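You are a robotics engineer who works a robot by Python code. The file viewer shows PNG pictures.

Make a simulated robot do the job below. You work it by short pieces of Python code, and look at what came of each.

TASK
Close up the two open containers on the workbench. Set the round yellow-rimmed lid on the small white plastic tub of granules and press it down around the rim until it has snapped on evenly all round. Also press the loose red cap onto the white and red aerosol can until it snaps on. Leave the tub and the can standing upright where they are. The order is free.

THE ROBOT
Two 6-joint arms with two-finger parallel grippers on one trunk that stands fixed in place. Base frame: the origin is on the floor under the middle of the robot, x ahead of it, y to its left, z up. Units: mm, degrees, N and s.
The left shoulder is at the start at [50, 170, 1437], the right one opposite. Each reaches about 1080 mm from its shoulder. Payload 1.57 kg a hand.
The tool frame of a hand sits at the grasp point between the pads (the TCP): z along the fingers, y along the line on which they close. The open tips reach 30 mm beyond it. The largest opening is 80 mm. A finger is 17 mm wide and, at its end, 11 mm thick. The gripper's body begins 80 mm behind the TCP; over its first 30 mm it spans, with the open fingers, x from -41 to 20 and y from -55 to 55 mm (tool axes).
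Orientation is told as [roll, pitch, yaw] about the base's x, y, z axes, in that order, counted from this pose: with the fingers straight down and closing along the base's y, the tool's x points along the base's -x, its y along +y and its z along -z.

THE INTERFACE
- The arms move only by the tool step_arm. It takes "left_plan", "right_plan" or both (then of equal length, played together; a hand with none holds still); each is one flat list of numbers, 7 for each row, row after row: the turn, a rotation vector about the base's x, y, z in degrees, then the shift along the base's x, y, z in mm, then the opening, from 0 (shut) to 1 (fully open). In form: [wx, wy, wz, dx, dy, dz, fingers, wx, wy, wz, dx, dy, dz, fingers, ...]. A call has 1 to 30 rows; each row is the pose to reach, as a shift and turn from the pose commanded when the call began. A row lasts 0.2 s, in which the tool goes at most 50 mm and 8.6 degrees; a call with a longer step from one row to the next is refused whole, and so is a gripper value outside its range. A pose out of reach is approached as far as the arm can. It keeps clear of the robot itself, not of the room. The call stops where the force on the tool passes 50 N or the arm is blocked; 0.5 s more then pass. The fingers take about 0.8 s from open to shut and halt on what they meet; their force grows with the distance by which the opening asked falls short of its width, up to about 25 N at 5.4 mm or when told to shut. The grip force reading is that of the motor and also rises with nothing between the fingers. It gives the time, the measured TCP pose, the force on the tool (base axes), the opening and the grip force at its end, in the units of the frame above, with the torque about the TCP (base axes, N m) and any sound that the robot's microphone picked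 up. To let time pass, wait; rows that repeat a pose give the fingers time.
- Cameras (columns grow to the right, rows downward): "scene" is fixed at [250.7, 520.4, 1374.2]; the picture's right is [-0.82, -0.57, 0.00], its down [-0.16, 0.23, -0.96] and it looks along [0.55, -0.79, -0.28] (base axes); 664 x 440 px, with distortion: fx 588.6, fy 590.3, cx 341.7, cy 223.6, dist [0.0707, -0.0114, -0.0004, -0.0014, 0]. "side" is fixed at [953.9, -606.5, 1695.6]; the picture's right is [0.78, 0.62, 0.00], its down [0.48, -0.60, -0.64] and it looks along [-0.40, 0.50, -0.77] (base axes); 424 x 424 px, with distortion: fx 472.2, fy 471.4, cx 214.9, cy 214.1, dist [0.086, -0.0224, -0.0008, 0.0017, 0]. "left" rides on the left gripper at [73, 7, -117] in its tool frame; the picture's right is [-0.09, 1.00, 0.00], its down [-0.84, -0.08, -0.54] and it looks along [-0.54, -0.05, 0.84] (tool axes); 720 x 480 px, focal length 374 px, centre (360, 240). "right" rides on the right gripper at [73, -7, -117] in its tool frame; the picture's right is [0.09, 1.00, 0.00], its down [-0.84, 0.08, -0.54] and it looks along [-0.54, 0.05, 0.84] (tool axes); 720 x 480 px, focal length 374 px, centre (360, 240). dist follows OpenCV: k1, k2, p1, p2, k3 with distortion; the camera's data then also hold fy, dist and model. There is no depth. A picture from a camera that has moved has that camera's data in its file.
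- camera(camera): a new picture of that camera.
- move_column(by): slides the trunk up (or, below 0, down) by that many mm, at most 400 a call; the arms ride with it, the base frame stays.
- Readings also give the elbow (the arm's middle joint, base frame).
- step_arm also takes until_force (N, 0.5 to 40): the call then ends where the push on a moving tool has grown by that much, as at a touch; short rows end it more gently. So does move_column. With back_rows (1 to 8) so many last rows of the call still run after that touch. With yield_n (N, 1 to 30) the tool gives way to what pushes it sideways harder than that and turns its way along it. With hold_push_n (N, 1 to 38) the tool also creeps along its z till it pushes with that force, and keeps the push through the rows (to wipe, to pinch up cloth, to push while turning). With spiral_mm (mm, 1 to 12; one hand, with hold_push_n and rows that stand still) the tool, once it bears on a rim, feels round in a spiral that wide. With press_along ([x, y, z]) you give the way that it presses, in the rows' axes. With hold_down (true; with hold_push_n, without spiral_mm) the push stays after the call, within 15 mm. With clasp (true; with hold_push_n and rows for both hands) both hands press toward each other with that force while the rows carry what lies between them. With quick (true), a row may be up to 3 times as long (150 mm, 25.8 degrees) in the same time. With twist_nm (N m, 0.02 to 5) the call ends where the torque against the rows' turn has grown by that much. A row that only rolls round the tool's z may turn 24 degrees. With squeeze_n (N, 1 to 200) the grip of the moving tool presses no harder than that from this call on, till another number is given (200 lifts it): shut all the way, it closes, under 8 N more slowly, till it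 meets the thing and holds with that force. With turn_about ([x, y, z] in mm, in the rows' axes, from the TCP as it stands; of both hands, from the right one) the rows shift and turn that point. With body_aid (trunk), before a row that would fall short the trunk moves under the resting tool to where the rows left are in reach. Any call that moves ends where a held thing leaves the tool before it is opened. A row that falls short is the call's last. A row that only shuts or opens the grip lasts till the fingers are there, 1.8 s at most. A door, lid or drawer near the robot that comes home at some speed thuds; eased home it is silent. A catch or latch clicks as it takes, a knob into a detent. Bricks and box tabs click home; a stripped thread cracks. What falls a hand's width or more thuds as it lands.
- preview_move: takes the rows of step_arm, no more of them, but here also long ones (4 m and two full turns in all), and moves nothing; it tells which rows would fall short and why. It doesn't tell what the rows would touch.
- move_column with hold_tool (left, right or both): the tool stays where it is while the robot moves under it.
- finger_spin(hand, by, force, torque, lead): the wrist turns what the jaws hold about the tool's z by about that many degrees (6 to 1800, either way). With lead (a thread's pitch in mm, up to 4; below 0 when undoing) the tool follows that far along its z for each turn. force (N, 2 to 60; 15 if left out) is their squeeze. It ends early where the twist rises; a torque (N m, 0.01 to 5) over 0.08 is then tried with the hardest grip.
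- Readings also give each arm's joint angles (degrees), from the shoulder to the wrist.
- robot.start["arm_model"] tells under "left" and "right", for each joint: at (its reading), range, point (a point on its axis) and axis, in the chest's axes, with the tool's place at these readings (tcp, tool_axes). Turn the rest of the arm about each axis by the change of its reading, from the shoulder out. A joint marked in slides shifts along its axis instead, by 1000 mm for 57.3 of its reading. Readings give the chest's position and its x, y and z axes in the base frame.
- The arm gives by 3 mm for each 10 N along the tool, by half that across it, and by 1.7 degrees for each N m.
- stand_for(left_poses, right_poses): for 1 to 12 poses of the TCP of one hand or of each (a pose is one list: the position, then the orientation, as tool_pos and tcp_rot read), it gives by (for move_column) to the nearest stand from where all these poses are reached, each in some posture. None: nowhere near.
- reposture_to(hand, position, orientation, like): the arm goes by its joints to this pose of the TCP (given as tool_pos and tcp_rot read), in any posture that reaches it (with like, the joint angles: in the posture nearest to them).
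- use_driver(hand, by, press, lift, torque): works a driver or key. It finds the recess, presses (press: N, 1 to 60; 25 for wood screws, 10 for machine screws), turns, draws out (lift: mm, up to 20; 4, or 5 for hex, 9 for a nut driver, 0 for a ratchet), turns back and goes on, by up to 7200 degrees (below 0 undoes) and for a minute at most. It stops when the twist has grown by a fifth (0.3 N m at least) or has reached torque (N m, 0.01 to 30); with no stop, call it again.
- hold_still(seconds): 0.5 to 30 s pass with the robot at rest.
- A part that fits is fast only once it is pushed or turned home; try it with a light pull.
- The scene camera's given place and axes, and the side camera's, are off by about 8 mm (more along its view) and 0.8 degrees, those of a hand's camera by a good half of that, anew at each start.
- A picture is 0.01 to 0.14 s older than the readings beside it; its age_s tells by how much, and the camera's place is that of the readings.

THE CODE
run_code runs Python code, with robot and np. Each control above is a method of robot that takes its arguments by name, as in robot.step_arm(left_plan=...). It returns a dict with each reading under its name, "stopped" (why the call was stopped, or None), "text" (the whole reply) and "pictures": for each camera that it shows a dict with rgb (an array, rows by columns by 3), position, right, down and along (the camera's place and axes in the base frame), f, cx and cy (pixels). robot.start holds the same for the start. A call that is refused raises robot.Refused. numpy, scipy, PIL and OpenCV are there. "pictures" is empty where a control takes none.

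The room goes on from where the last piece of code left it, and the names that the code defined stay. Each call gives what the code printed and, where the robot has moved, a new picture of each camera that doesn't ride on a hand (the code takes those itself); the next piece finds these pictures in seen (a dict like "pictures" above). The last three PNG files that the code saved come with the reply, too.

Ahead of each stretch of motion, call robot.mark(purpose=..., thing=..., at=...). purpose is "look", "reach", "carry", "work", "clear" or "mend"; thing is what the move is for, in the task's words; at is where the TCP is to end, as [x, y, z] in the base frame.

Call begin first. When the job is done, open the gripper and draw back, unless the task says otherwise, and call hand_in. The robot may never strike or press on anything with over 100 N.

Request:
begin()

```text
The code runs in /workdir/runs/start0.
t: 0.0
left_tool_pos: [793.8, 169.7, 1214.4]
left_tcp_rot: [-0.1, 0.2, -0.1]
left_contact_force: [0.6, 0.3, 0.3]
left_ft_torque: [-0.03, 0.02, 0.04]
left_grip_width: 79.9
left_grasp_force: 0.1
left_joint angles: [0.0, 0.0, 9.0, 10.6, 0.0, -90.0, 0.0]
left_elbow: [693.0, 168.4, 1437.2]
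right_tool_pos: [498.7, -384.1, 1215.1]
right_tcp_rot: [0.0, 0.1, 0.0]
right_contact_force: [-0.5, -0.4, -0.1]
right_ft_torque: [0.01, 0.0, 0.01]
right_grip_width: 79.7
right_grasp_force: 0.0
right_joint angles: [25.5, 0.0, 3.3, 2.1, 0.0, -90.0, -25.5]
right_elbow: [407.3, -337.5, 1437.2]
trunk travel left (down, up): [-942.0, 28.0]
chest position: [1.7, -1.0, 1435.1]
chest axes: [[1.0, 0.0004, -0.0014], [-0.0004, 1.0, 0.0003], [0.0014, -0.0003, 1.0]]
at 0 s; pictures: scene, side
```

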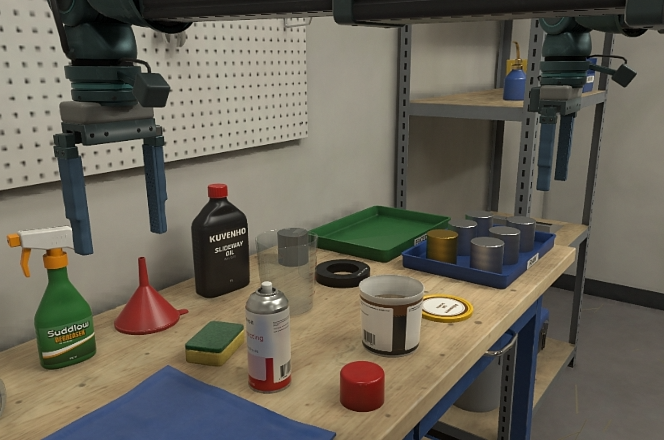

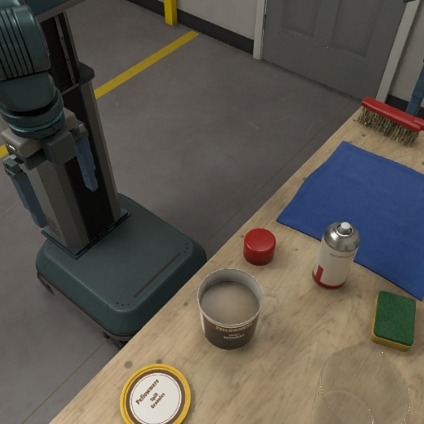

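```python
import numpy as np, cv2
from PIL import Image
print(robot.start.keys())
print(robot.start['arm_model'])
P={}
for c in ['scene','side','left','right']:
    r=robot.camera(camera=c)
    p=r['pictures'][c]; P[c]=p
    print(c,{k:v for k,v in p.items() if k!='rgb'})
def save(p,name,s=1,box=None):
    im=Image.fromarray(p['rgb'] if isinstance(p,dict) else p)
    if box: im=im.crop(box)
    im=im.resize((int(im.width*s),int(im.height*s)),Image.LANCZOS); im.save(name)
save(P['left'],'l.png',1.5);save(P['right'],'r.png',1.5)
save(P['scene'],'s.png',4,(220,240,500,430))
```

```text
dict_keys(['stopped', 'text', 't', 'left_tool_pos', 'left_tcp_rot', 'left_contact_force', 'left_ft_torque', 'left_grip_width', 'left_grasp_force', 'left_joint angles', 'left_elbow', 'right_tool_pos', 'right_tcp_rot', 'right_contact_force', 'right_ft_torque', 'right_grip_width', 'right_grasp_force', 'right_joint angles', 'right_elbow', 'trunk travel left (down, up)', 'chest position', 'chest axes', 'pictures', 'arm_model'])
{'left': {'at': [0.0, 0.0, 8.95, 10.65, 0.0, -89.98, 0.0], 'range': [[-107.0, 107.0], [0.0, 0.0], [0.0, 14.0], [0.0, 14.0], [-164.0, 164.0], [-115.0, 115.0], [-172.0, 172.0]], 'point': [[48.2, 170.4, -109.3], [48.0, 170.5, 0.7], [484.3, 170.5, 1.3], [690.1, 170.5, 1.6], [690.1, 170.5, 1.6], [790.1, 170.5, 1.7], [790.2, 170.4, -63.3]], 'axis': [[-0.0014, 0.0003, 1.0], [0.0, 0.0, 0.0], [1.0, 0.0, 0.0014], [1.0, 0.0, 0.0014], [-1.0, 0.0, -0.0014], [0.0, -1.0, 0.0003], [-0.0017, 0.0003, 1.0]], 'slides': [False, False, True, True, False, False, False], 'tcp': [790.5, 170.4, -218.3], 'tool_axes': [[-1.0, 0.0, -0.0017], [0.0, 1.0, -0.0003], [0.0017, -0.0003, -1.0]]}, 'right': {'at': [25.51, 0.01, 3.3, 2.13, 0.01, -89.98, -25.53], 'range': [[-107.0, 107.0], [0.0, 0.0], [0.0, 14.0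], [0.0, 14.0], [-164.0, 164.0], [-115.0, 115.0], [-172.0, 172.0]], 'point': [[48.2, -169.6, -109.2], [48.0, -169.5, 0.8], [352.7, -314.9, 1.3], [404.2, -339.5, 1.4], [404.2, -339.5, 1.4], [494.5, -382.6, 1.5], [494.6, -382.6, -63.5]], 'axis': [[0.0014, -0.0003, -1.0], [0.0, 0.0, 0.0], [0.9025, -0.4307, 0.0014], [0.9025, -0.4307, 0.0014], [0.9025, -0.4307, 0.0014], [-0.4307, -0.9025, -0.0004], [0.0017, -0.0003, -1.0]], 'slides': [False, False, True, True, False, False, False], 'tcp': [494.8, -382.7, -218.5], 'tool_axes': [[-1.0, -0.0004, -0.0017], [-0.0004, 1.0, -0.0003], [0.0017, -0.0003, -1.0]]}}
scene {'position': array([ 250.7,  520.4, 1374.2]), 'right': array([-0.8195, -0.5731,  0.    ]), 'down': array([-0.1593,  0.2277, -0.9606]), 'along': array([ 0.5505, -0.7872, -0.2779]), 'f': 588.6, 'cx': 341.7, 'cy': 223.6, 'fy': 590.3, 'dist': array([ 0.0707, -0.0114, -0.0004, -0.0014,  0.    ]), 'model': 'radial', 'age_s': 0.098}
side {'position': array([ 953.9, -606.5, 1695.6]), 'right': array([0.7824, 0.6228, 0.    ]), 'down': array([ 0.4769, -0.599 , -0.6432]), 'along': array([-0.4006,  0.5032, -0.7657]), 'f': 472.2, 'cx': 214.9, 'cy': 214.1, 'fy': 471.4, 'dist': array([ 0.086 , -0.0224, -0.0008,  0.0017,  0.    ]), 'model': 'radial', 'age_s': 0.084}
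left {'position': array([ 720.7,  176.3, 1331. ]), 'right': array([ 9.080e-02,  9.959e-01, -9.000e-04]), 'down': array([ 0.8378, -0.0759,  0.5406]), 'along': array([ 0.5383, -0.0499, -0.8413]), 'f': 374.5, 'cx': 360.0, 'cy': 240.0, 'age_s': 0.051}
right {'position': array([ 423.9, -387.7, 1332.5]), 'right': array([-0.0916,  0.9958,  0.0011]), 'down': array([0.8374, 0.0764, 0.5412]), 'along': array([ 0.5388,  0.0505, -0.8409]), 'f': 374.5, 'cx': 360.0, 'cy': 240.0, 'age_s': 0.035}
at 0 s; pictures: l.png, r.png, s.png
```

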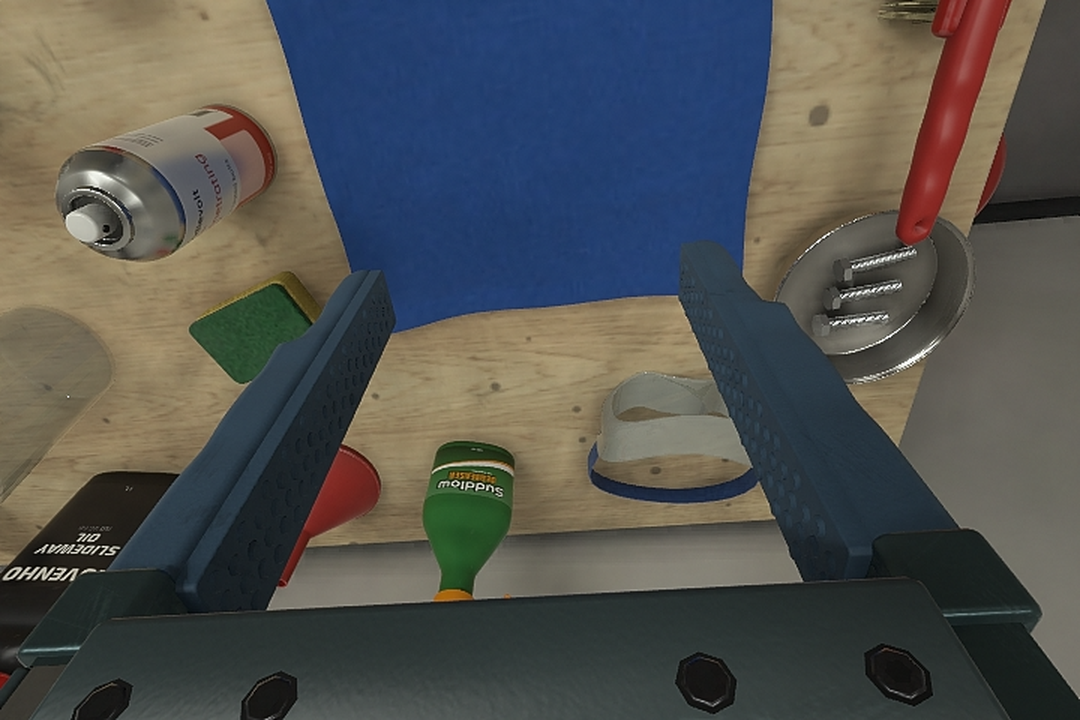

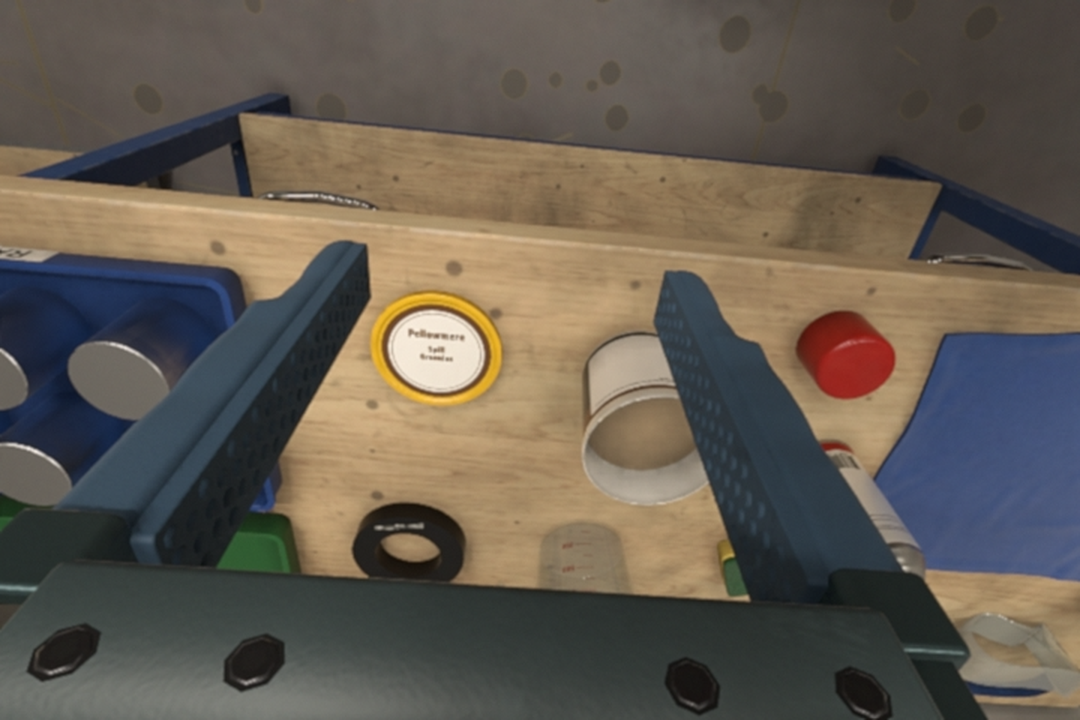

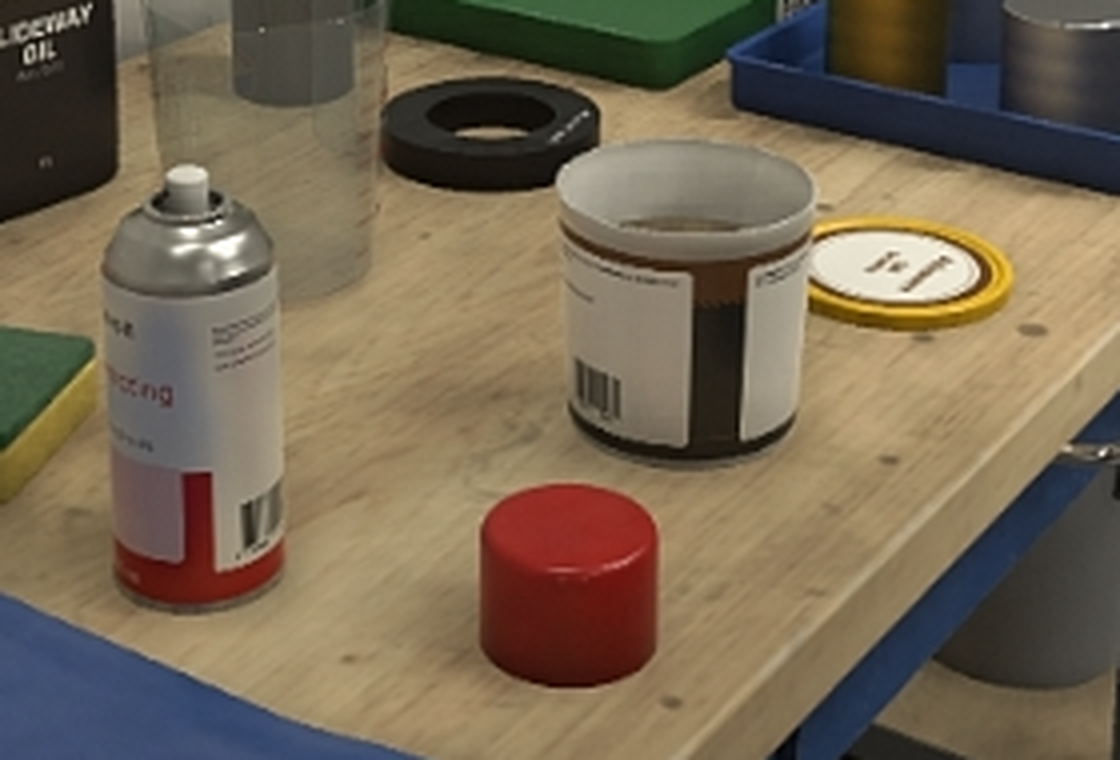

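```python
def ray(p,u,v):
    fx=p['f'];fy=p.get('fy',fx)
    if 'dist' in p:
        K=np.array([[fx,0,p['cx']],[0,fy,p['cy']],[0,0,1.]])
        x,y=cv2.undistortPoints(np.array([[[u,v]]],float),K,np.array(p['dist'],float))[0,0]
    else: x=(u-p['cx'])/fx;y=(v-p['cy'])/fy
    d=x*p['right']+y*p['down']+p['along']; return np.array(p['position'],float),d/np.linalg.norm(d)
def proj(p,X):
    X=np.atleast_2d(X)-p['position']
    z=X@p['along'];x=X@p['right']/z;y=X@p['down']/z
    if 'dist' in p:
        k1,k2,p1,p2,k3=p['dist'];r2=x*x+y*y;g=1+k1*r2+k2*r2**2+k3*r2**3
        x,y=x*g+2*p1*x*y+p2*(r2+2*x*x),y*g+p1*(r2+2*y*y)+2*p2*x*y
    return np.c_[p['f']*x+p['cx'],p.get('fy',p['f'])*y+p['cy']]
def tri(obs):
    A=np.zeros((3,3));b=np.zeros(3);R=[ray(*o) for o in obs]
    for o,d in R:
        M=np.eye(3)-np.outer(d,d);A+=M;b+=M@o
    X=np.linalg.solve(A,b)
    return X.round(1),[round(float(np.linalg.norm(np.cross(X-o,d))),1) for o,d in R]
def onz(p,u,v,z):
    o,d=ray(p,u,v);return o+d*(z-o[2])/d[2]
print('lid',tri([(P['scene'],444,306.5),(P['side'],156,398),(P['right'],437/1.5,350/1.5)]))
print('cap top',tri([(P['scene'],362,372),(P['side'],259.5,240),(P['right'],853/1.5,364/1.5)]))
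print('tub top',tri([(P['scene'],391.5,286.5),(P['side'],230,297),(P['right'],648/1.5,449/1.5)]))
print('nozzle',tri([(P['scene'],266.6,283),(P['side'],345,226),(P['left'],82/1.5,225/1.5)]))
save(P['side'],'s.png',4,(110,200,380,424))
save(P['right'],'r.png',3,(230,170,630,400))
save(P['left'],'l.png',5,(20,50,220,200))
```

```text
lid (array([ 700.1, -456.1,  899.2]), [7.8, 8.0, 0.8])
cap top (array([ 660.4, -104.9,  937.1]), [6.6, 8.4, 4.7])
tub top (array([ 714.8, -276.5,  997.7]), [7.3, 7.3, 1.7])
nozzle (array([ 801.8,  -68.4, 1052.1]), [5.3, 9.1, 5.4])
at 0 s; pictures: s.png, r.png, l.png
```

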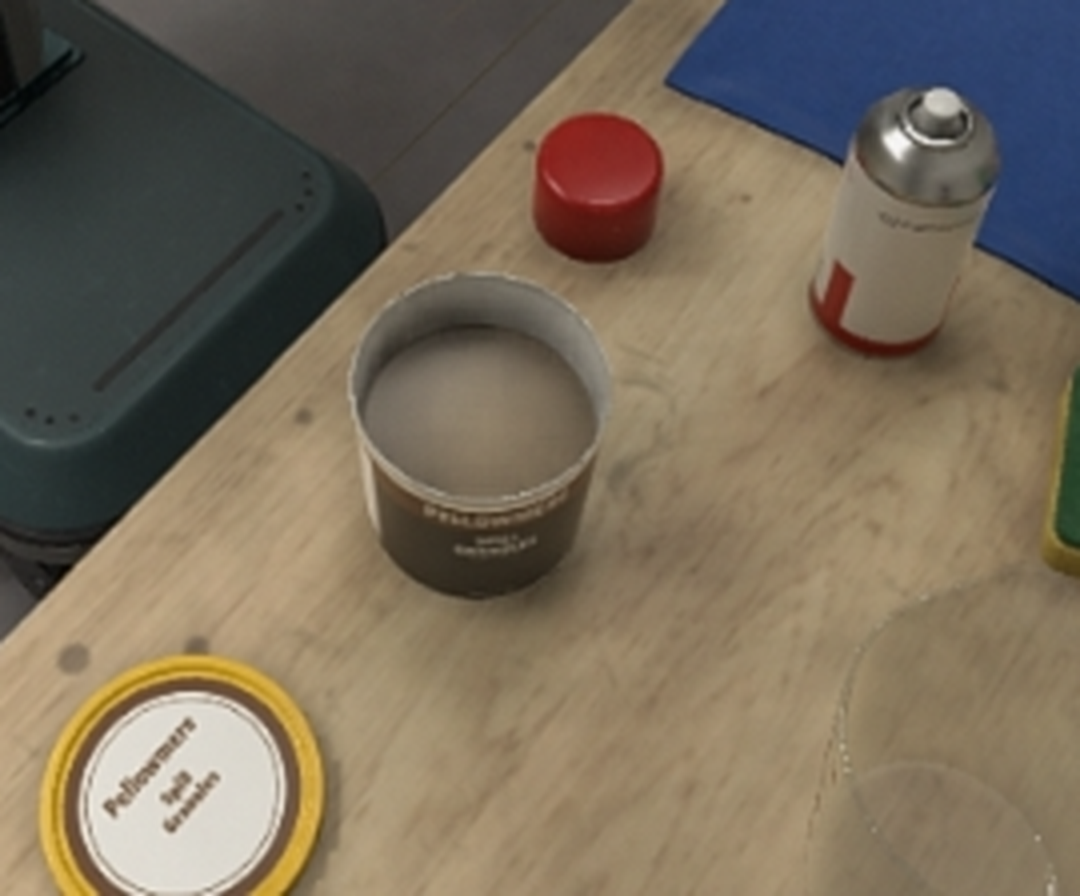

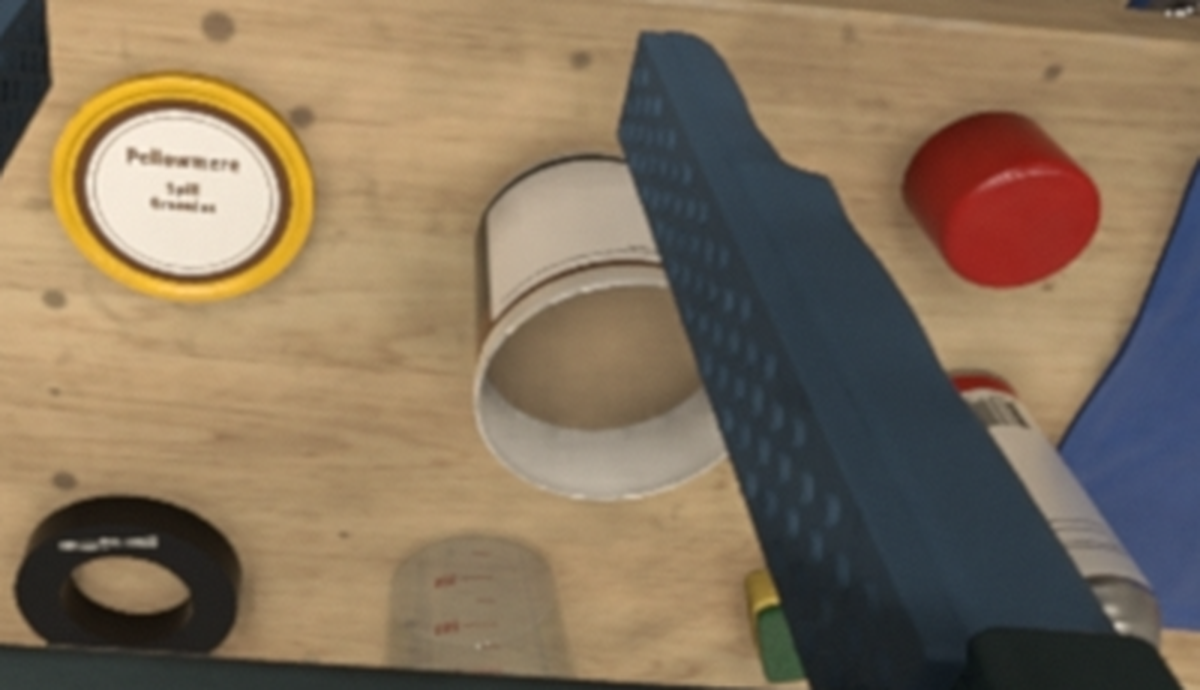

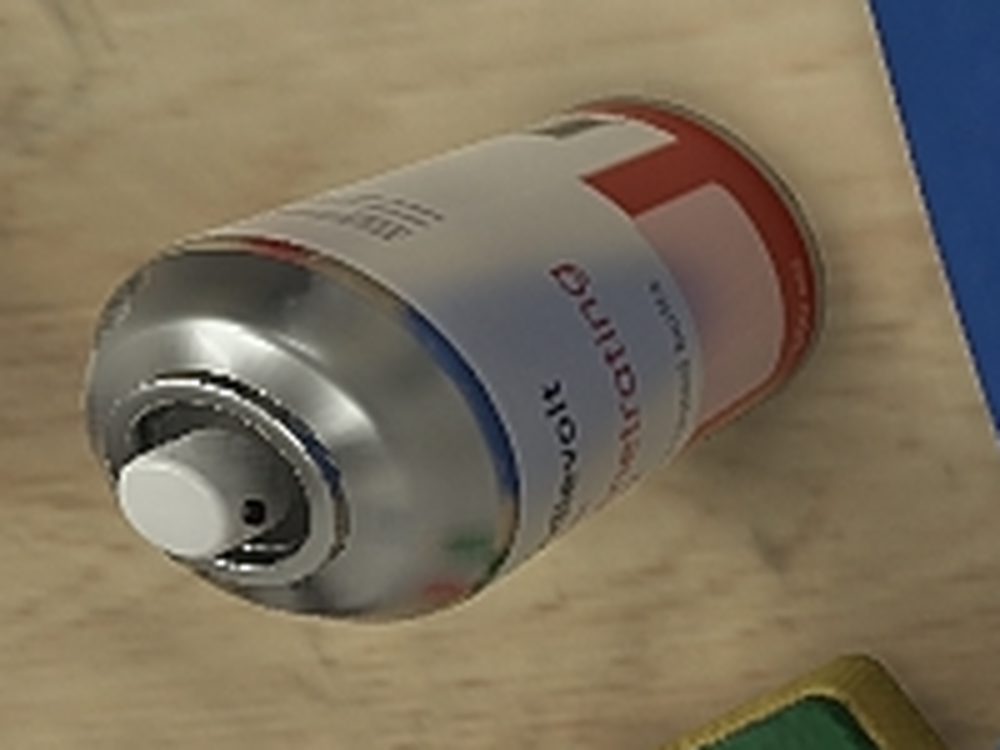

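```python
def shot(c,n=6):
    ps=[robot.camera(camera=c)['pictures'][c] for i in range(n)]
    p=dict(ps[-1]); p['rgb']=np.mean([q['rgb'].astype(float) for q in ps],0).round().astype(np.uint8); return p
for c in P: P[c]=shot(c,8)
print(robot.preview_move(left_plan=[0,0,0,0,0,-30,1])['text'])
print(robot.preview_move(left_plan=[0,0,0,-130,-270,0,1, 0,0,0,-130,-270,-100,1, 0,0,0,-130,-270,-280,1])['text'])
print(robot.preview_move(left_plan=[0,0,-90,-94,-567,0,1, 0,0,-90,-94,-567,-290,1],right_plan=[0,0,90,201,-131,0,1, 0,0,90,201,-131,-290,1])['text'])
print(robot.stand_for(left_poses=[[700,-397,921,0,0,-90]],right_poses=[[700,-515,921,0,0,90]])['text'])
save(P['scene'],'s.png',12,(400,280,490,335))
save(P['side'],'s2.png',10,(110,350,210,424))
save(P['scene'],'s3.png',2)
```

```text
left hand would fall short: row 1 (row 1: the arm can't take that pose from this posture; short by 30.0 mm and 0.0 degrees; no clear posture reaches the last pose from here; with body_aid the robot looks for a place from which the rows are in reach)
left hand would fall short: row 2, 3 (row 2: the arm can't take that pose from this posture; short by 100.0 mm and 0.0 degrees; no clear posture reaches the last pose from here; with body_aid the robot looks for a place from which the rows are in reach)
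left hand would fall short: row 2 (row 2: joint 3 at its end (1 is at the shoulder); short by 290.0 mm and 0.0 degrees; no clear posture reaches the last pose from here; with body_aid the robot looks for a place from which the rows are in reach)
right hand would fall short: row 2 (row 2: the arm can't take that pose from this posture; short by 290.0 mm and 0.0 degrees; no clear posture reaches the last pose from here; with body_aid the robot looks for a place from which the rows are in reach)
by: None
at 0 s; pictures: scene, side, s.png, s2.png, s3.png
```

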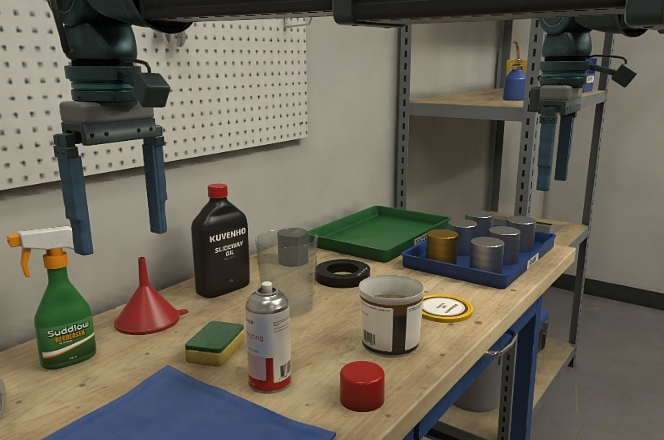

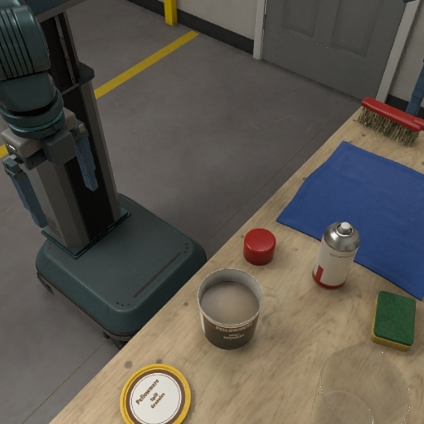

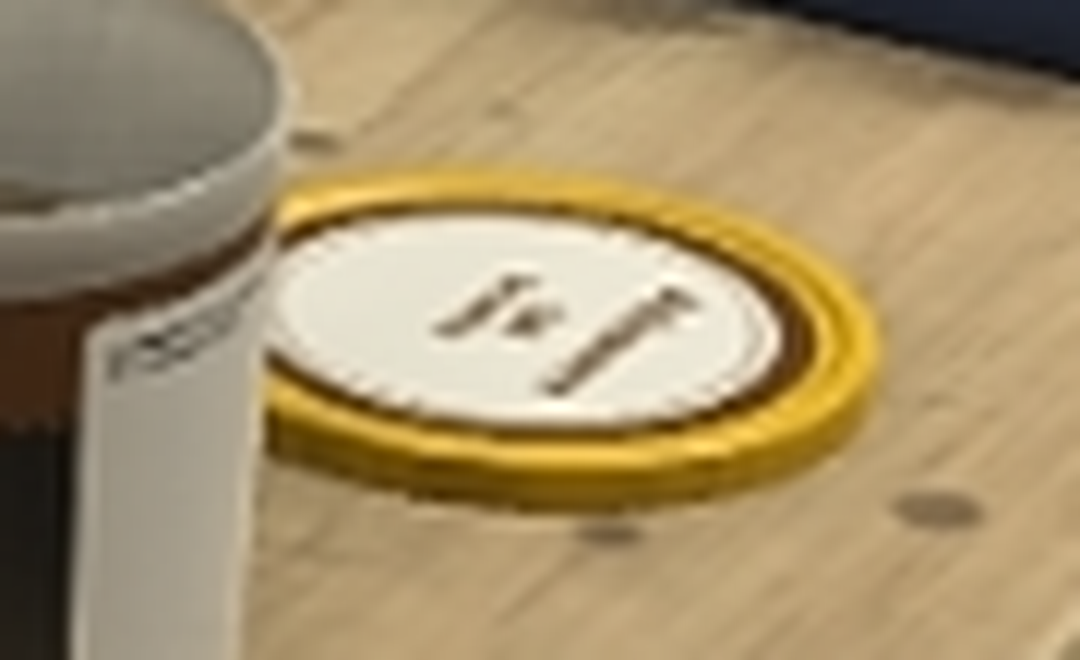

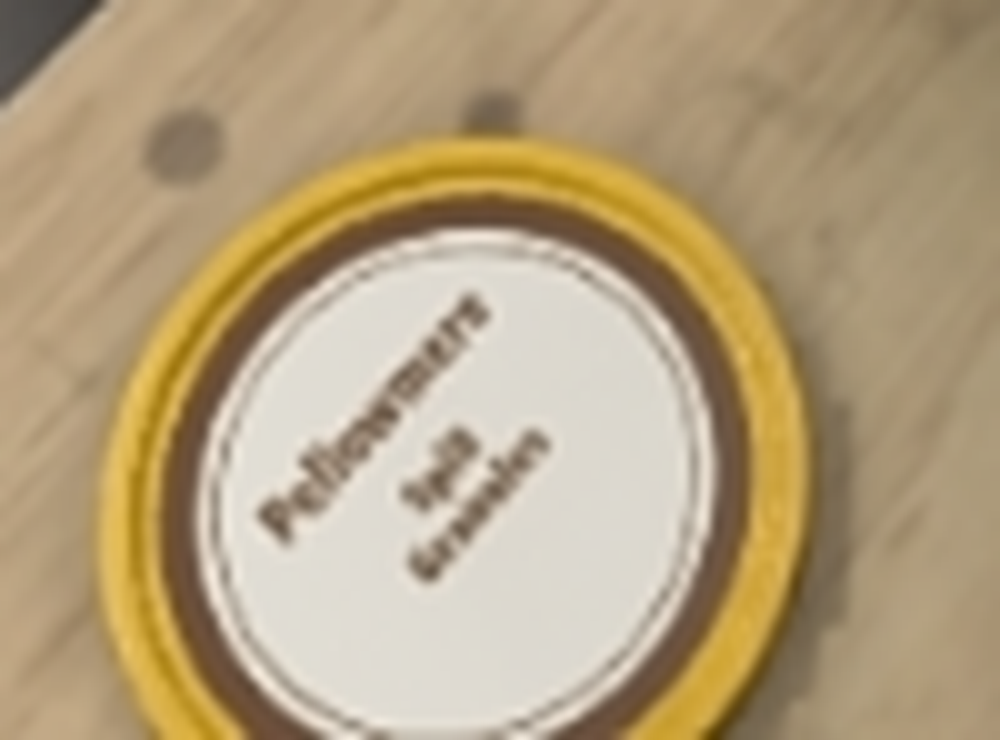

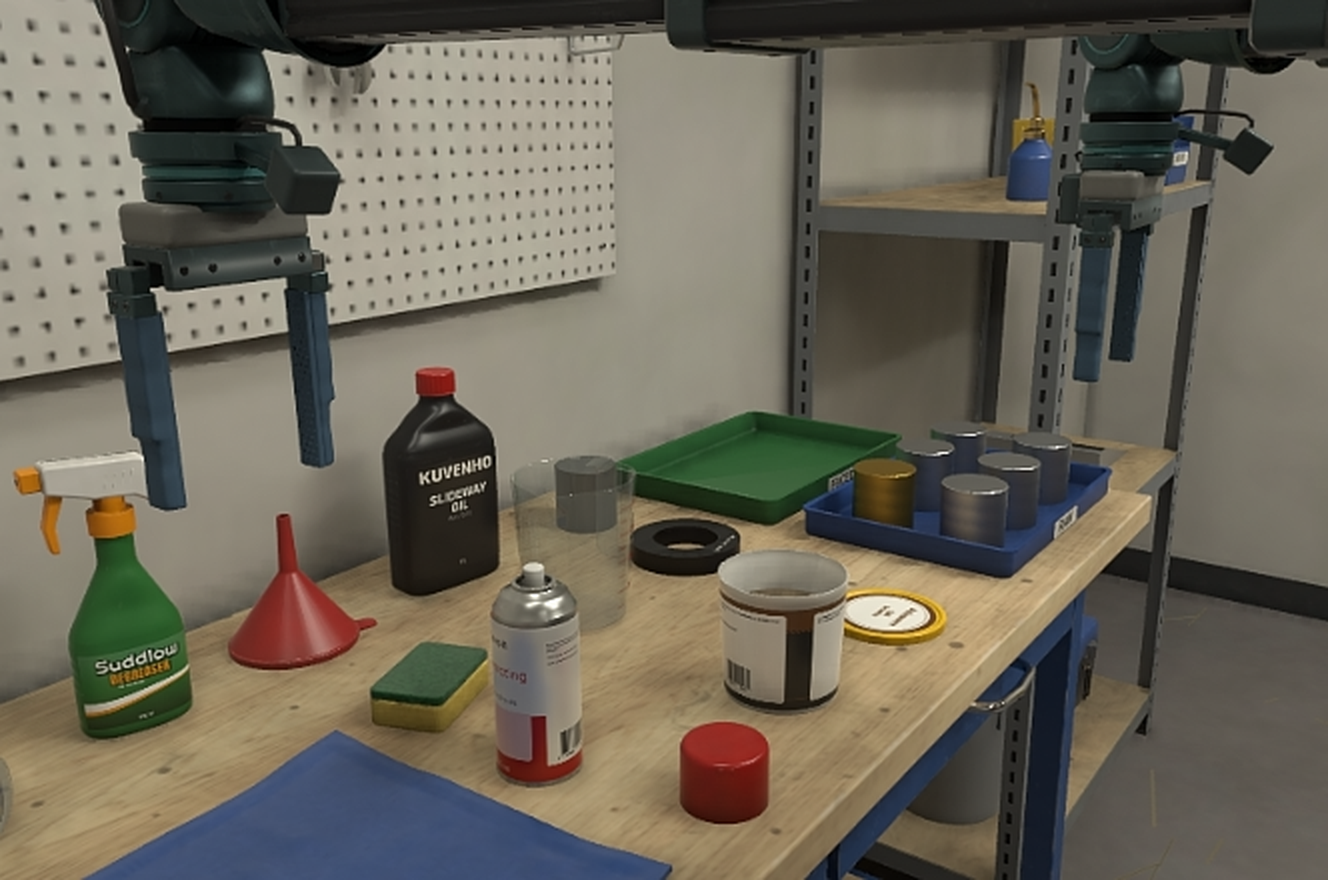

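```python
from scipy.optimize import least_squares
from scipy.spatial.transform import Rotation as Rot
from scipy import ndimage as ndi
def ortho(p,z,x0=540,x1=1100,y0=-700,y1=200,s=1.5):
    ys=np.arange(y1,y0,-1/s);xs=np.arange(x1,x0,-1/s)
    Y,X=np.meshgrid(ys,xs)
    uv=proj(p,np.c_[X.ravel(),Y.ravel(),np.full(X.size,z)]).astype(np.float32)
    return cv2.remap(p['rgb'],uv[:,0].reshape(X.shape),uv[:,1].reshape(X.shape),cv2.INTER_CUBIC)
def blob(p,u,v,r=4):
    g=p['rgb'].astype(float).mean(2)
    for it in range(4):
        yy,xx=np.mgrid[int(round(v))-r-2:int(round(v))+r+3,int(round(u))-r-2:int(round(u))+r+3]
        d=np.hypot(xx-u,yy-v);a=g[yy,xx]
        bg=np.median(a[(d>r)&(d<r+2)]);w=np.clip(bg-a,0,None)*(d<=r);w=np.clip(w-0.35*w.max(),0,None)
        u=(w*xx).sum()/w.sum();v=(w*yy).sum()/w.sum()
    return round(u,2),round(v,2)
sc=lambda u,v:(220+u/4-.5,240+v/4-.5)
sd=lambda u,v:(110+u/4-.5,200+v/4-.5)
rr=lambda u,v:(230+u/3-.5,170+v/3-.5)
K={'A':{'scene':sc(1031,329),'side':sd(73,658),'right':rr(217,25)},
'B':{'scene':sc(922,338),'side':sd(197,647),'right':rr(299,117)},
'C':{'scene':sc(888,460),'side':sd(303,415),'right':rr(580,60)},
'D':{'scene':sc(671,702),'side':sd(529,146),'right':rr(1052,72)},
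'E':{'scene':sc(348,658),'side':sd(745,198),'right':rr(1048,287)},
'F':{'scene':sc(825,207),'right':rr(53,298)},
'G':{'scene':sc(430,236),'right':rr(344,535)}}
for k,o in K.items(): print(k,tri([(P[c],*uv) for c,uv in o.items()]))
for c in ['scene','right','left']: Image.fromarray(ortho(P[c],890,x1=1200,y1=400,s=1.2)).save('o_%s.png'%c)
```

```text
A (array([ 622. , -442.6,  893. ]), [4.4, 5.9, 2.4])
B (array([ 661.1, -406.2,  893. ]), [5.2, 6.1, 1.1])
C (array([ 622.5, -289.9,  894.2]), [5.5, 6.1, 2.3])
D (array([609.4, -91.1, 895.8]), [6.3, 8.0, 5.0])
E (array([717.9, -48.9, 896.6]), [6.9, 7.8, 5.8])
F (array([ 765.5, -520.5,  896.4]), [2.0, 2.0])
G (array([ 912.2, -369. ,  899.7]), [4.5, 4.5])
at 0 s; pictures: o_scene.png, o_right.png, o_left.png
```

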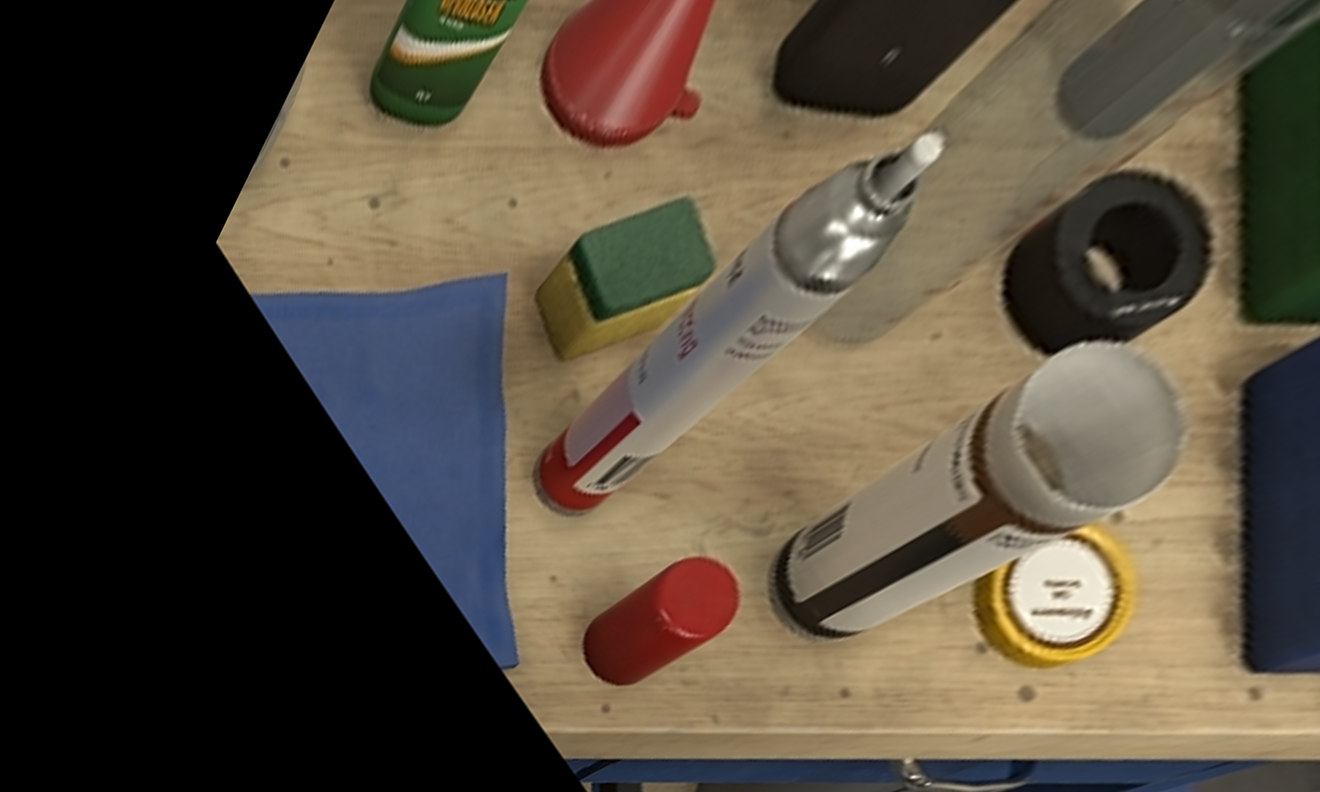

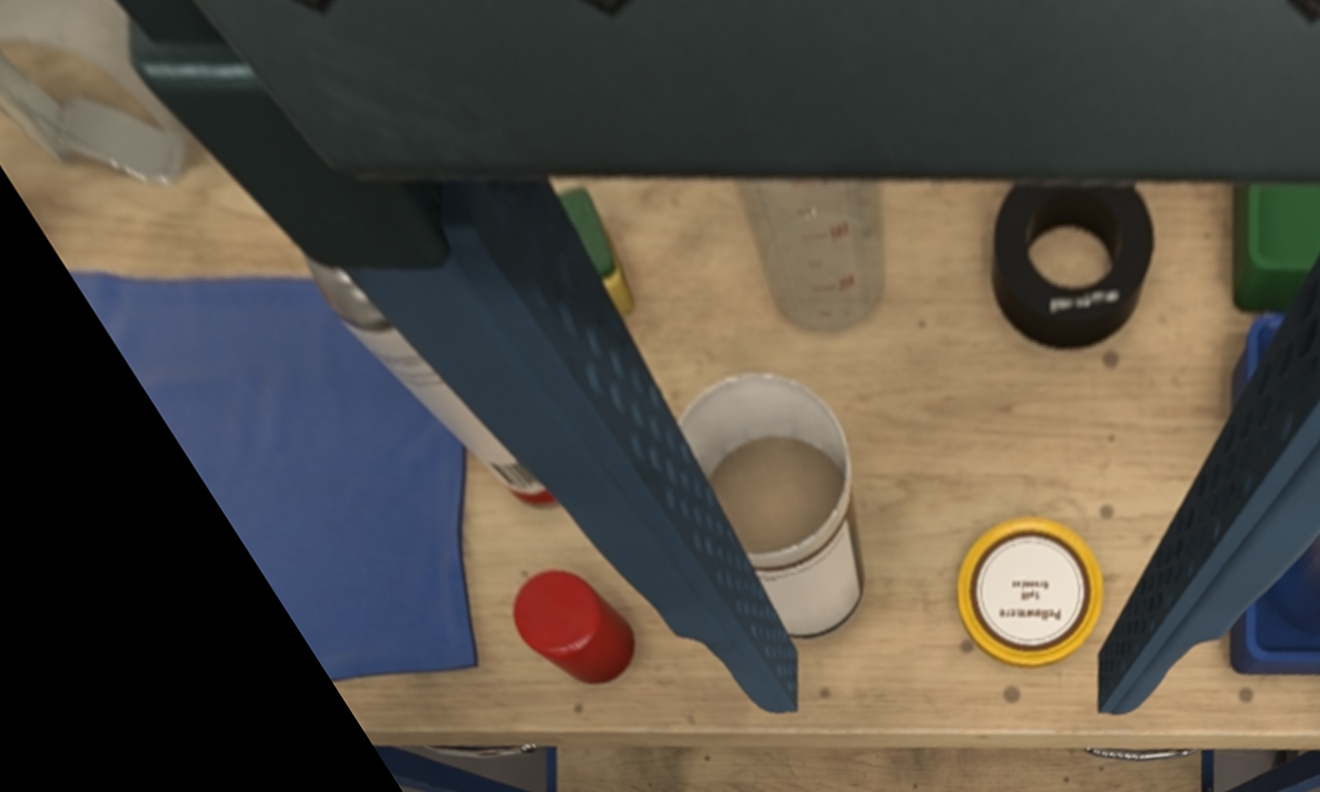

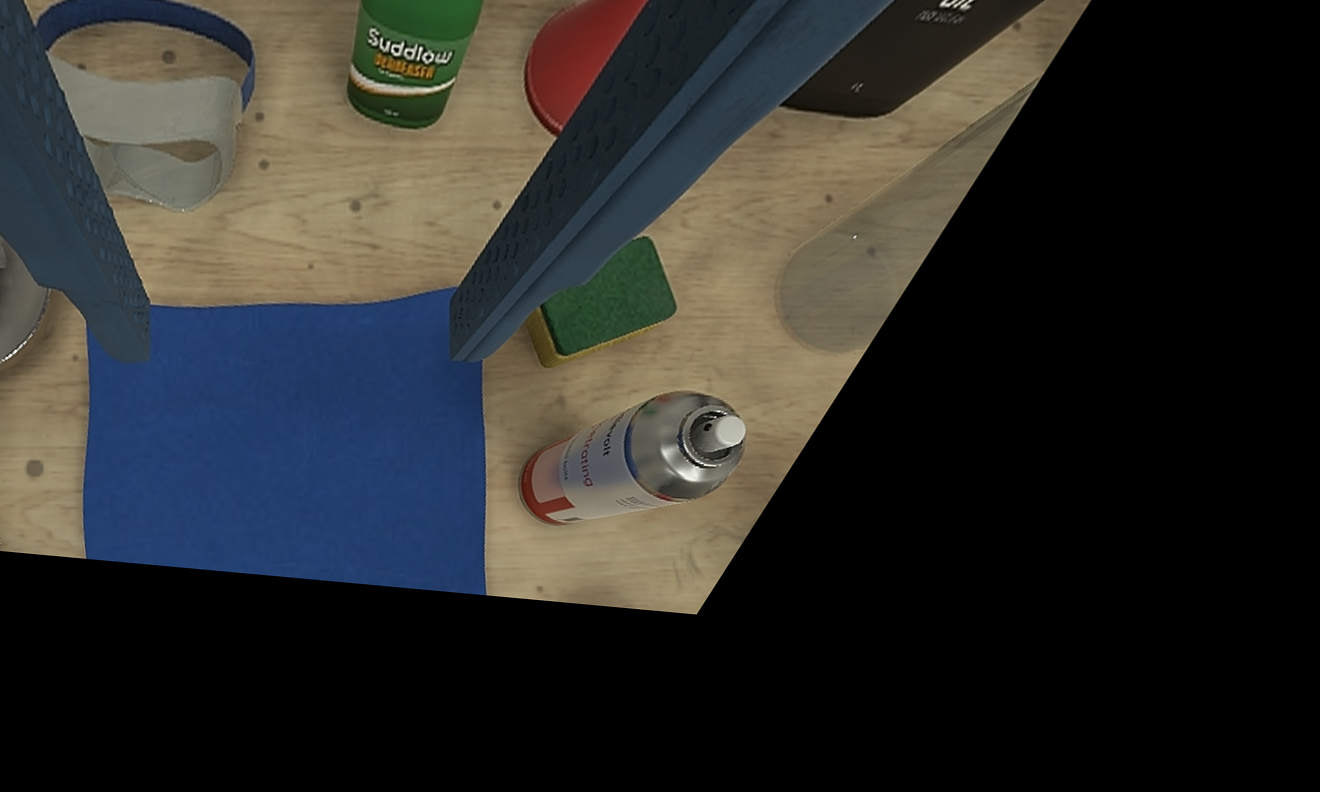

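```python
V={c+'0':dict(P[c],cam=c) for c in P}   # views
def fo(c,u,v): return tuple(proj(P[c],np.array([1200-v/1.2,400-u/1.2,890.]))[0])
K.update({'H':{'scene':fo('scene',285,162),'left':fo('left',263,164)},
'I':{'scene':fo('scene',374,203),'left':fo('left',355,206)},
'J':{'scene':fo('scene',513,203),'left':fo('left',497,205)},
'K':{'scene':fo('scene',331,261),'left':fo('left',311,266)},
'L':{'scene':fo('scene',1255,692),'right':fo('right',1245,695)}})
K['E']['left']=fo('left',539,589)
OBS={}
for k,o in K.items():
    OBS[k]={}
    for c,uv in o.items():
        r={'A':6,'L':6 if c=='right' else 4,'I':5}.get(k,4)
        b=blob(P[c],*uv,r) if not(k in'B' or (k=='F' and c=='scene') or (k=='E' and c=='right')) else uv
        print(k,c,np.round(uv,1),np.round(np.array(b)-uv,1)); OBS[k][c+'0']=b
CAMS=['scene','side','left','right']
def corr(p,e):
    R=np.c_[p['right'],p['down'],p['along']];U,_,Vt=np.linalg.svd(R);R=U@Vt
    R2=R@Rot.from_rotvec(np.radians(e[3:6])).as_matrix()
    q=dict(p);q['position']=np.array(p['position'])+R@e[:3];q['right'],q['down'],q['along']=R2.T;return q
def BA():
    global E,ZT,PT,DV
    ks=list(OBS);vs=[v for v in V if V[v]['cam'] in('left','right')]
    def un(x):
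        E={c:x[6*i:6*i+6] for i,c in enumerate(CAMS)};zt=x[24];pt={k:np.r_[x[25+2*i:27+2*i],zt] for i,k in enumerate(ks)}
        n=25+2*len(ks);dv={v:x[n+6*i:n+6*i+6] for i,v in enumerate(vs)}
        return E,zt,pt,dv
    def res(x):
        E,zt,pt,dv=un(x);r=[]
        C={v:corr(p,E[p['cam']]+dv.get(v,0)) for v,p in V.items()}
        for k in ks:
            for v,uv in OBS[k].items(): r+=list((proj(C[v],pt[k])[0]-uv)/0.35)
        for c in CAMS:
            s=np.array([5,5,8,.5,.5,.5])*(1 if c in('scene','side') else .55);r+=list(E[c]/s)
        for v in vs: r+=list(dv[v]/np.array([.3,.3,.3,.06,.06,.06]))
        return np.array(r)
    x0=np.r_[np.zeros(24),892,np.concatenate([onz(V[next(iter(OBS[k]))],*next(iter(OBS[k].values())),892)[:2] for k in ks]),np.zeros(6*len(vs))]
    s=least_squares(res,x0,loss='soft_l1',f_scale=2);E,ZT,PT,DV=un(s.x)
    sd_=np.sqrt(np.diag(np.linalg.inv(s.jac.T@s.jac)))
    for i,c in enumerate(CAMS): print(c,E[c].round(2),'+-',sd_[6*i:6*i+6].round(2))
    print('table',ZT.round(1),sd_[24].round(1),'rms',np.sqrt(np.mean(s.fun**2)).round(2),'max',abs(s.fun).max().round(1))
BA()
cam=lambda v:corr(V[v],E[V[v]['cam']]+DV.get(v,0))
print({k:v[:2].round(1).tolist() for k,v in PT.items()})
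```

```text
A scene [477.2 321.8] [0.6 0.4]
A side [127.8 364. ] [0.1 0.1]
A right [301.8 177.8] [0.5 0.4]
B scene [450. 324.] [0. 0.]
B side [158.8 361.2] [0. 0.]
B right [329.2 208.5] [0. 0.]
C scene [441.5 354.5] [0.5 0.1]
C side [185.2 303.2] [0.2 0.4]
C right [422.8 189.5] [ 0.4 -0.2]
D scene [387.2 415. ] [0.3 0.2]
D side [241.8 236. ] [4.9 2.6]
D right [580.2 193.5] [0.2 0.1]
E scene [306.5 404. ] [0.3 0.4]
E side [295.8 249. ] [-0.4  0.2]
E right [578.8 265.2] [0. 0.]
E left [135.7  10. ] [-0.2  0.5]
F scene [425.8 291.2] [0. 0.]
F right [247.2 268.8] [0.5 0.2]
G scene [327.  298.5] [-1.2 -0. ]
G right [344.2 347.8] [ 0.1 -0. ]
H scene [ 18.5 401.4] [-0.2  0.3]
H left [384.3 272.6] [-0.3 -0.1]
I scene [ 81.7 384.8] [-0.1 -0.1]
I left [329.8 257.2] [-0.2  0.4]
J scene [147.  353.2] [-0.4  0.1]
J left [249.5 263.6] [0.3 0. ]
K scene [ 78.  406.7] [-0.3  0.6]
K left [351.6 225.5] [ 0.5 -0.2]
L scene [512.5 289.8] [0.3 0.2]
L right [145.  164.7] [-0.2  0.4]
scene [-1.060e+00 -2.700e+00 -1.246e+01  1.100e-01 -4.000e-02 -1.000e-02] +- [3.47 3.27 5.31 0.12 0.19 0.1 ]
side [-1.14 -0.8  -5.48  0.8  -0.63 -0.13] +- [4.44 4.6  5.29 0.32 0.28 0.26]
left [-2.29 -0.21  1.87 -0.03 -0.26  0.08] +- [2.75 2.33 2.96 0.23 0.28 0.2 ]
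right [ 1.61 -0.11  3.02  0.2   0.03 -0.22] +- [2.56 2.38 3.29 0.21 0.2  0.17]
table 901.0 3.9 rms 1.42 max 12.3
{'A': [615.1, -439.7], 'B': [653.8, -403.7], 'C': [615.2, -288.6], 'D': [602.9, -90.4], 'E': [709.7, -47.1], 'F': [762.1, -515.4], 'G': [912.3, -365.8], 'H': [1054.1, 175.2], 'I': [1020.9, 101.0], 'J': [1020.9, -13.5], 'K': [971.4, 137.8], 'L': [616.0, -628.6]}
at 0 s; pictures: none, as the robot has not moved
```

```python
OBS['D']['side0']=(241.9,236.1);OBS['G']['scene0']=(326.5,298.5)
BA()
def circ(c,z,r,a=None):
    a=np.radians(np.arange(0,360,4) if a is None else a);return np.c_[c[0]+r*np.cos(a),c[1]+r*np.sin(a),np.full(len(a),z)]
def overlay(v,pts,box,s):
    p=cam(v) if isinstance(v,str) else v
    im=np.array(Image.fromarray(p['rgb']).crop(box).resize((int((box[2]-box[0])*s),int((box[3]-box[1])*s)),Image.BICUBIC))
    for X in pts:
        for u,w in proj(p,X): cv2.circle(im,(int((u-box[0]+.5)*s),int((w-box[1]+.5)*s)),1,(0,255,255),-1)
    return im
print('lid',tri([(cam('scene0'),400+527/12-.5,280+318/12-.5),(cam('side0'),110+45.6-.5,350+49.2-.5),(cam('right0'),*rr(184,192))]))
print('cap top',tri([(cam('scene0'),*sc(570,530)),(cam('side0'),*sd(600,162)),(cam('right0'),*rr(1020,229))]))
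print('tub top',tri([(cam('scene0'),*sc(687,185)),(cam('side0'),*sd(481,386)),(cam('right0'),*rr(618,390))]))
print('nozzle',tri([(cam('scene0'),*sc(187,173)),(cam('side0'),*sd(942,102)),(cam('left0'),20+172/5-.5,50+505/5-.5)]))
```

```text
scene [ -0.26  -2.43 -14.39   0.06  -0.14   0.02] +- [3.43 3.23 5.29 0.12 0.18 0.1 ]
side [-3.78 -2.89 -3.36  0.48 -0.38 -0.03] +- [4.59 4.61 5.13 0.3  0.27 0.24]
left [-1.76  0.38  2.57 -0.06 -0.18  0.04] +- [2.66 2.33 3.03 0.24 0.26 0.2 ]
right [ 1.16  0.17  4.72  0.27  0.02 -0.24] +- [2.47 2.38 3.42 0.21 0.2  0.16]
table 898.7 3.8 rms 0.45 max 1.8
lid (array([ 694.6, -454.5,  904.7]), [1.5, 1.4, 1.3])
cap top (array([ 655.3, -104.1,  941.5]), [0.5, 0.6, 0.4])
tub top (array([ 707.4, -273.1, 1003.4]), [1.8, 1.6, 2.1])
nozzle (array([ 796.5,  -62.8, 1058.9]), [0.5, 1.2, 0.9])
at 0 s; pictures: none, as the robot has not moved
```

```python
def sil(p,rings):
    X=np.vstack([circ(*g,a=np.arange(0,360,3)) for g in rings]);return proj(p,X)
def hull_samples(uv,step=2.):
    h=cv2.convexHull(uv.astype(np.float32))[:,0].astype(float);c=h.mean(0)
    h=np.vstack([h,h[0]]);L=np.r_[0,np.cumsum(np.linalg.norm(np.diff(h,axis=0),axis=1))]
    t=np.arange(0,L[-1],step);f=lambda t:np.c_[np.interp(t%L[-1],L,h[:,0]),np.interp(t%L[-1],L,h[:,1])]
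    q=f(t);d=f(t+1)-f(t-1);n=np.c_[d[:,1],-d[:,0]];n/=np.linalg.norm(n,axis=1)[:,None];n*=np.sign(((q-c)*n).sum(1))[:,None];return q,n
def edges(F,q,n,w=4,signed=True,thr=0):
    s=np.arange(-w,w+.01,.1);out=[];nn=[]
    for a,b in zip(q,n):
        xy=a+s[:,None]*b
        if xy.min()<1 or xy[:,0].max()>F.shape[1]-2 or xy[:,1].max()>F.shape[0]-2: continue
        if F.ndim==2:
            g=-ndi.gaussian_filter1d(ndi.map_coordinates(F,xy.T[::-1],order=1),6,order=1,mode='nearest')*10
            if not signed:g=abs(g)
        else: g=np.sqrt(sum(ndi.gaussian_filter1d(ndi.map_coordinates(F[...,i],xy.T[::-1],order=1),6,order=1,mode='nearest')**2 for i in range(3)))*10
        i=g.argmax()
        if 0<i<len(s)-1 and g[i]>thr: out.append(xy[i]);nn.append(b)
    return np.array(out).reshape(-1,2),np.array(nn).reshape(-1,2)
def fit(model,x0,views,feat,w=(5,3,2),thr=0,keep=None,prior=None,signed=True):
    x=np.array(x0,float);C={v:cam(v) for v in views};Fs={v:feat(C[v]['rgb'].astype(float)) for v in views}
    for ww in w:
        ed={}
        for v in views:
            q,n=hull_samples(sil(C[v],model(x)))
            if keep and v in keep: m=keep[v](q,n);q,n=q[m],n[m]
            ed[v]=edges(Fs[v],q,n,ww,signed,thr)
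        def res(x):
            r=[]
            for v in views:
                q,n=ed[v];uv=sil(C[v],model(x));r.append((q*n).sum(1)-(n@uv.T).max(1))
            if prior: r.append(np.array(prior(x)))
            return np.concatenate(r)
        s=least_squares(res,x,loss='cauchy',f_scale=.5);x=s.x
    print(x.round(1),'n',{v:len(ed[v][0]) for v in views},'med',np.median(abs(s.fun)).round(2));return x
rgbf=lambda a:a
yel=lambda a:(a[...,0]+a[...,1])/2-a[...,2]
capm=lambda x:[(x[:2],ZT,x[2]),(x[:2],ZT+x[3]-3,x[2]),(x[:2],ZT+x[3]-.9,x[2]-.9),(x[:2],ZT+x[3],x[2]-3)]
lidm=lambda x:[(x[:2],ZT,x[2]),(x[:2],ZT+x[3],x[2])]
tubm=lambda x:[(x[:2],ZT+1,x[4]),(x[:2],ZT+x[3],x[2])]
canm=lambda x:[(x[:2],ZT+1,x[2]),(x[:2],ZT+x[3],x[2]),(x[:2],ZT+x[3]+12,x[2]*.8),(x[:2],ZT+x[4],7.5)]
cap=fit(capm,[655,-104,32,45],['scene0','side0','right0'],rgbf)
lid=fit(lidm,[694.6,-454.5,58,8],['scene0','side0','right0'],yel,keep={'scene0':lambda q,n:q[:,0]>428})
tub=fit(tubm,[707,-273,55,105,50],['scene0','side0','right0'],rgbf,keep={'right0':lambda q,n:q[:,0]<435+(q[:,1]-222)*.35})
can=fit(canm,[796.5,-62.8,33,125,160],['scene0','side0','left0'],rgbf)
def mont(ims,name):
    h=max(i.shape[0] for i in ims);Image.fromarray(np.hstack([np.pad(i,((0,h-i.shape[0]),(0,4),(0,0))) for i in ims])).save(name)
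allr=[circ(*g) for m,x in[(capm,cap),(lidm,lid),(tubm,tub),(canm,can)] for g in m(x)]
mont([overlay('scene0',allr,(230,260,490,430),5)],'a.png');mont([overlay('side0',allr,(110,200,380,424),4)],'b.png');mont([overlay('left0',allr,(20,50,220,200),5)],'c.png')
```

```text
[ 655.  -103.8   31.8   44.1] n {'scene0': 81, 'side0': 57, 'right0': 97} med 0.2
[ 695.4 -453.7   56.7    9.2] n {'scene0': 52, 'side0': 79, 'right0': 129} med 0.32
[ 709.1 -273.4   53.9  106.5   45.9] n {'scene0': 125, 'side0': 115, 'right0': 108} med 0.5
[796.4 -63.3  31.9 127.2 159.8] n {'scene0': 136, 'side0': 91, 'left0': 193} med 0.53
at 0 s; pictures: a.png, b.png, c.png
```

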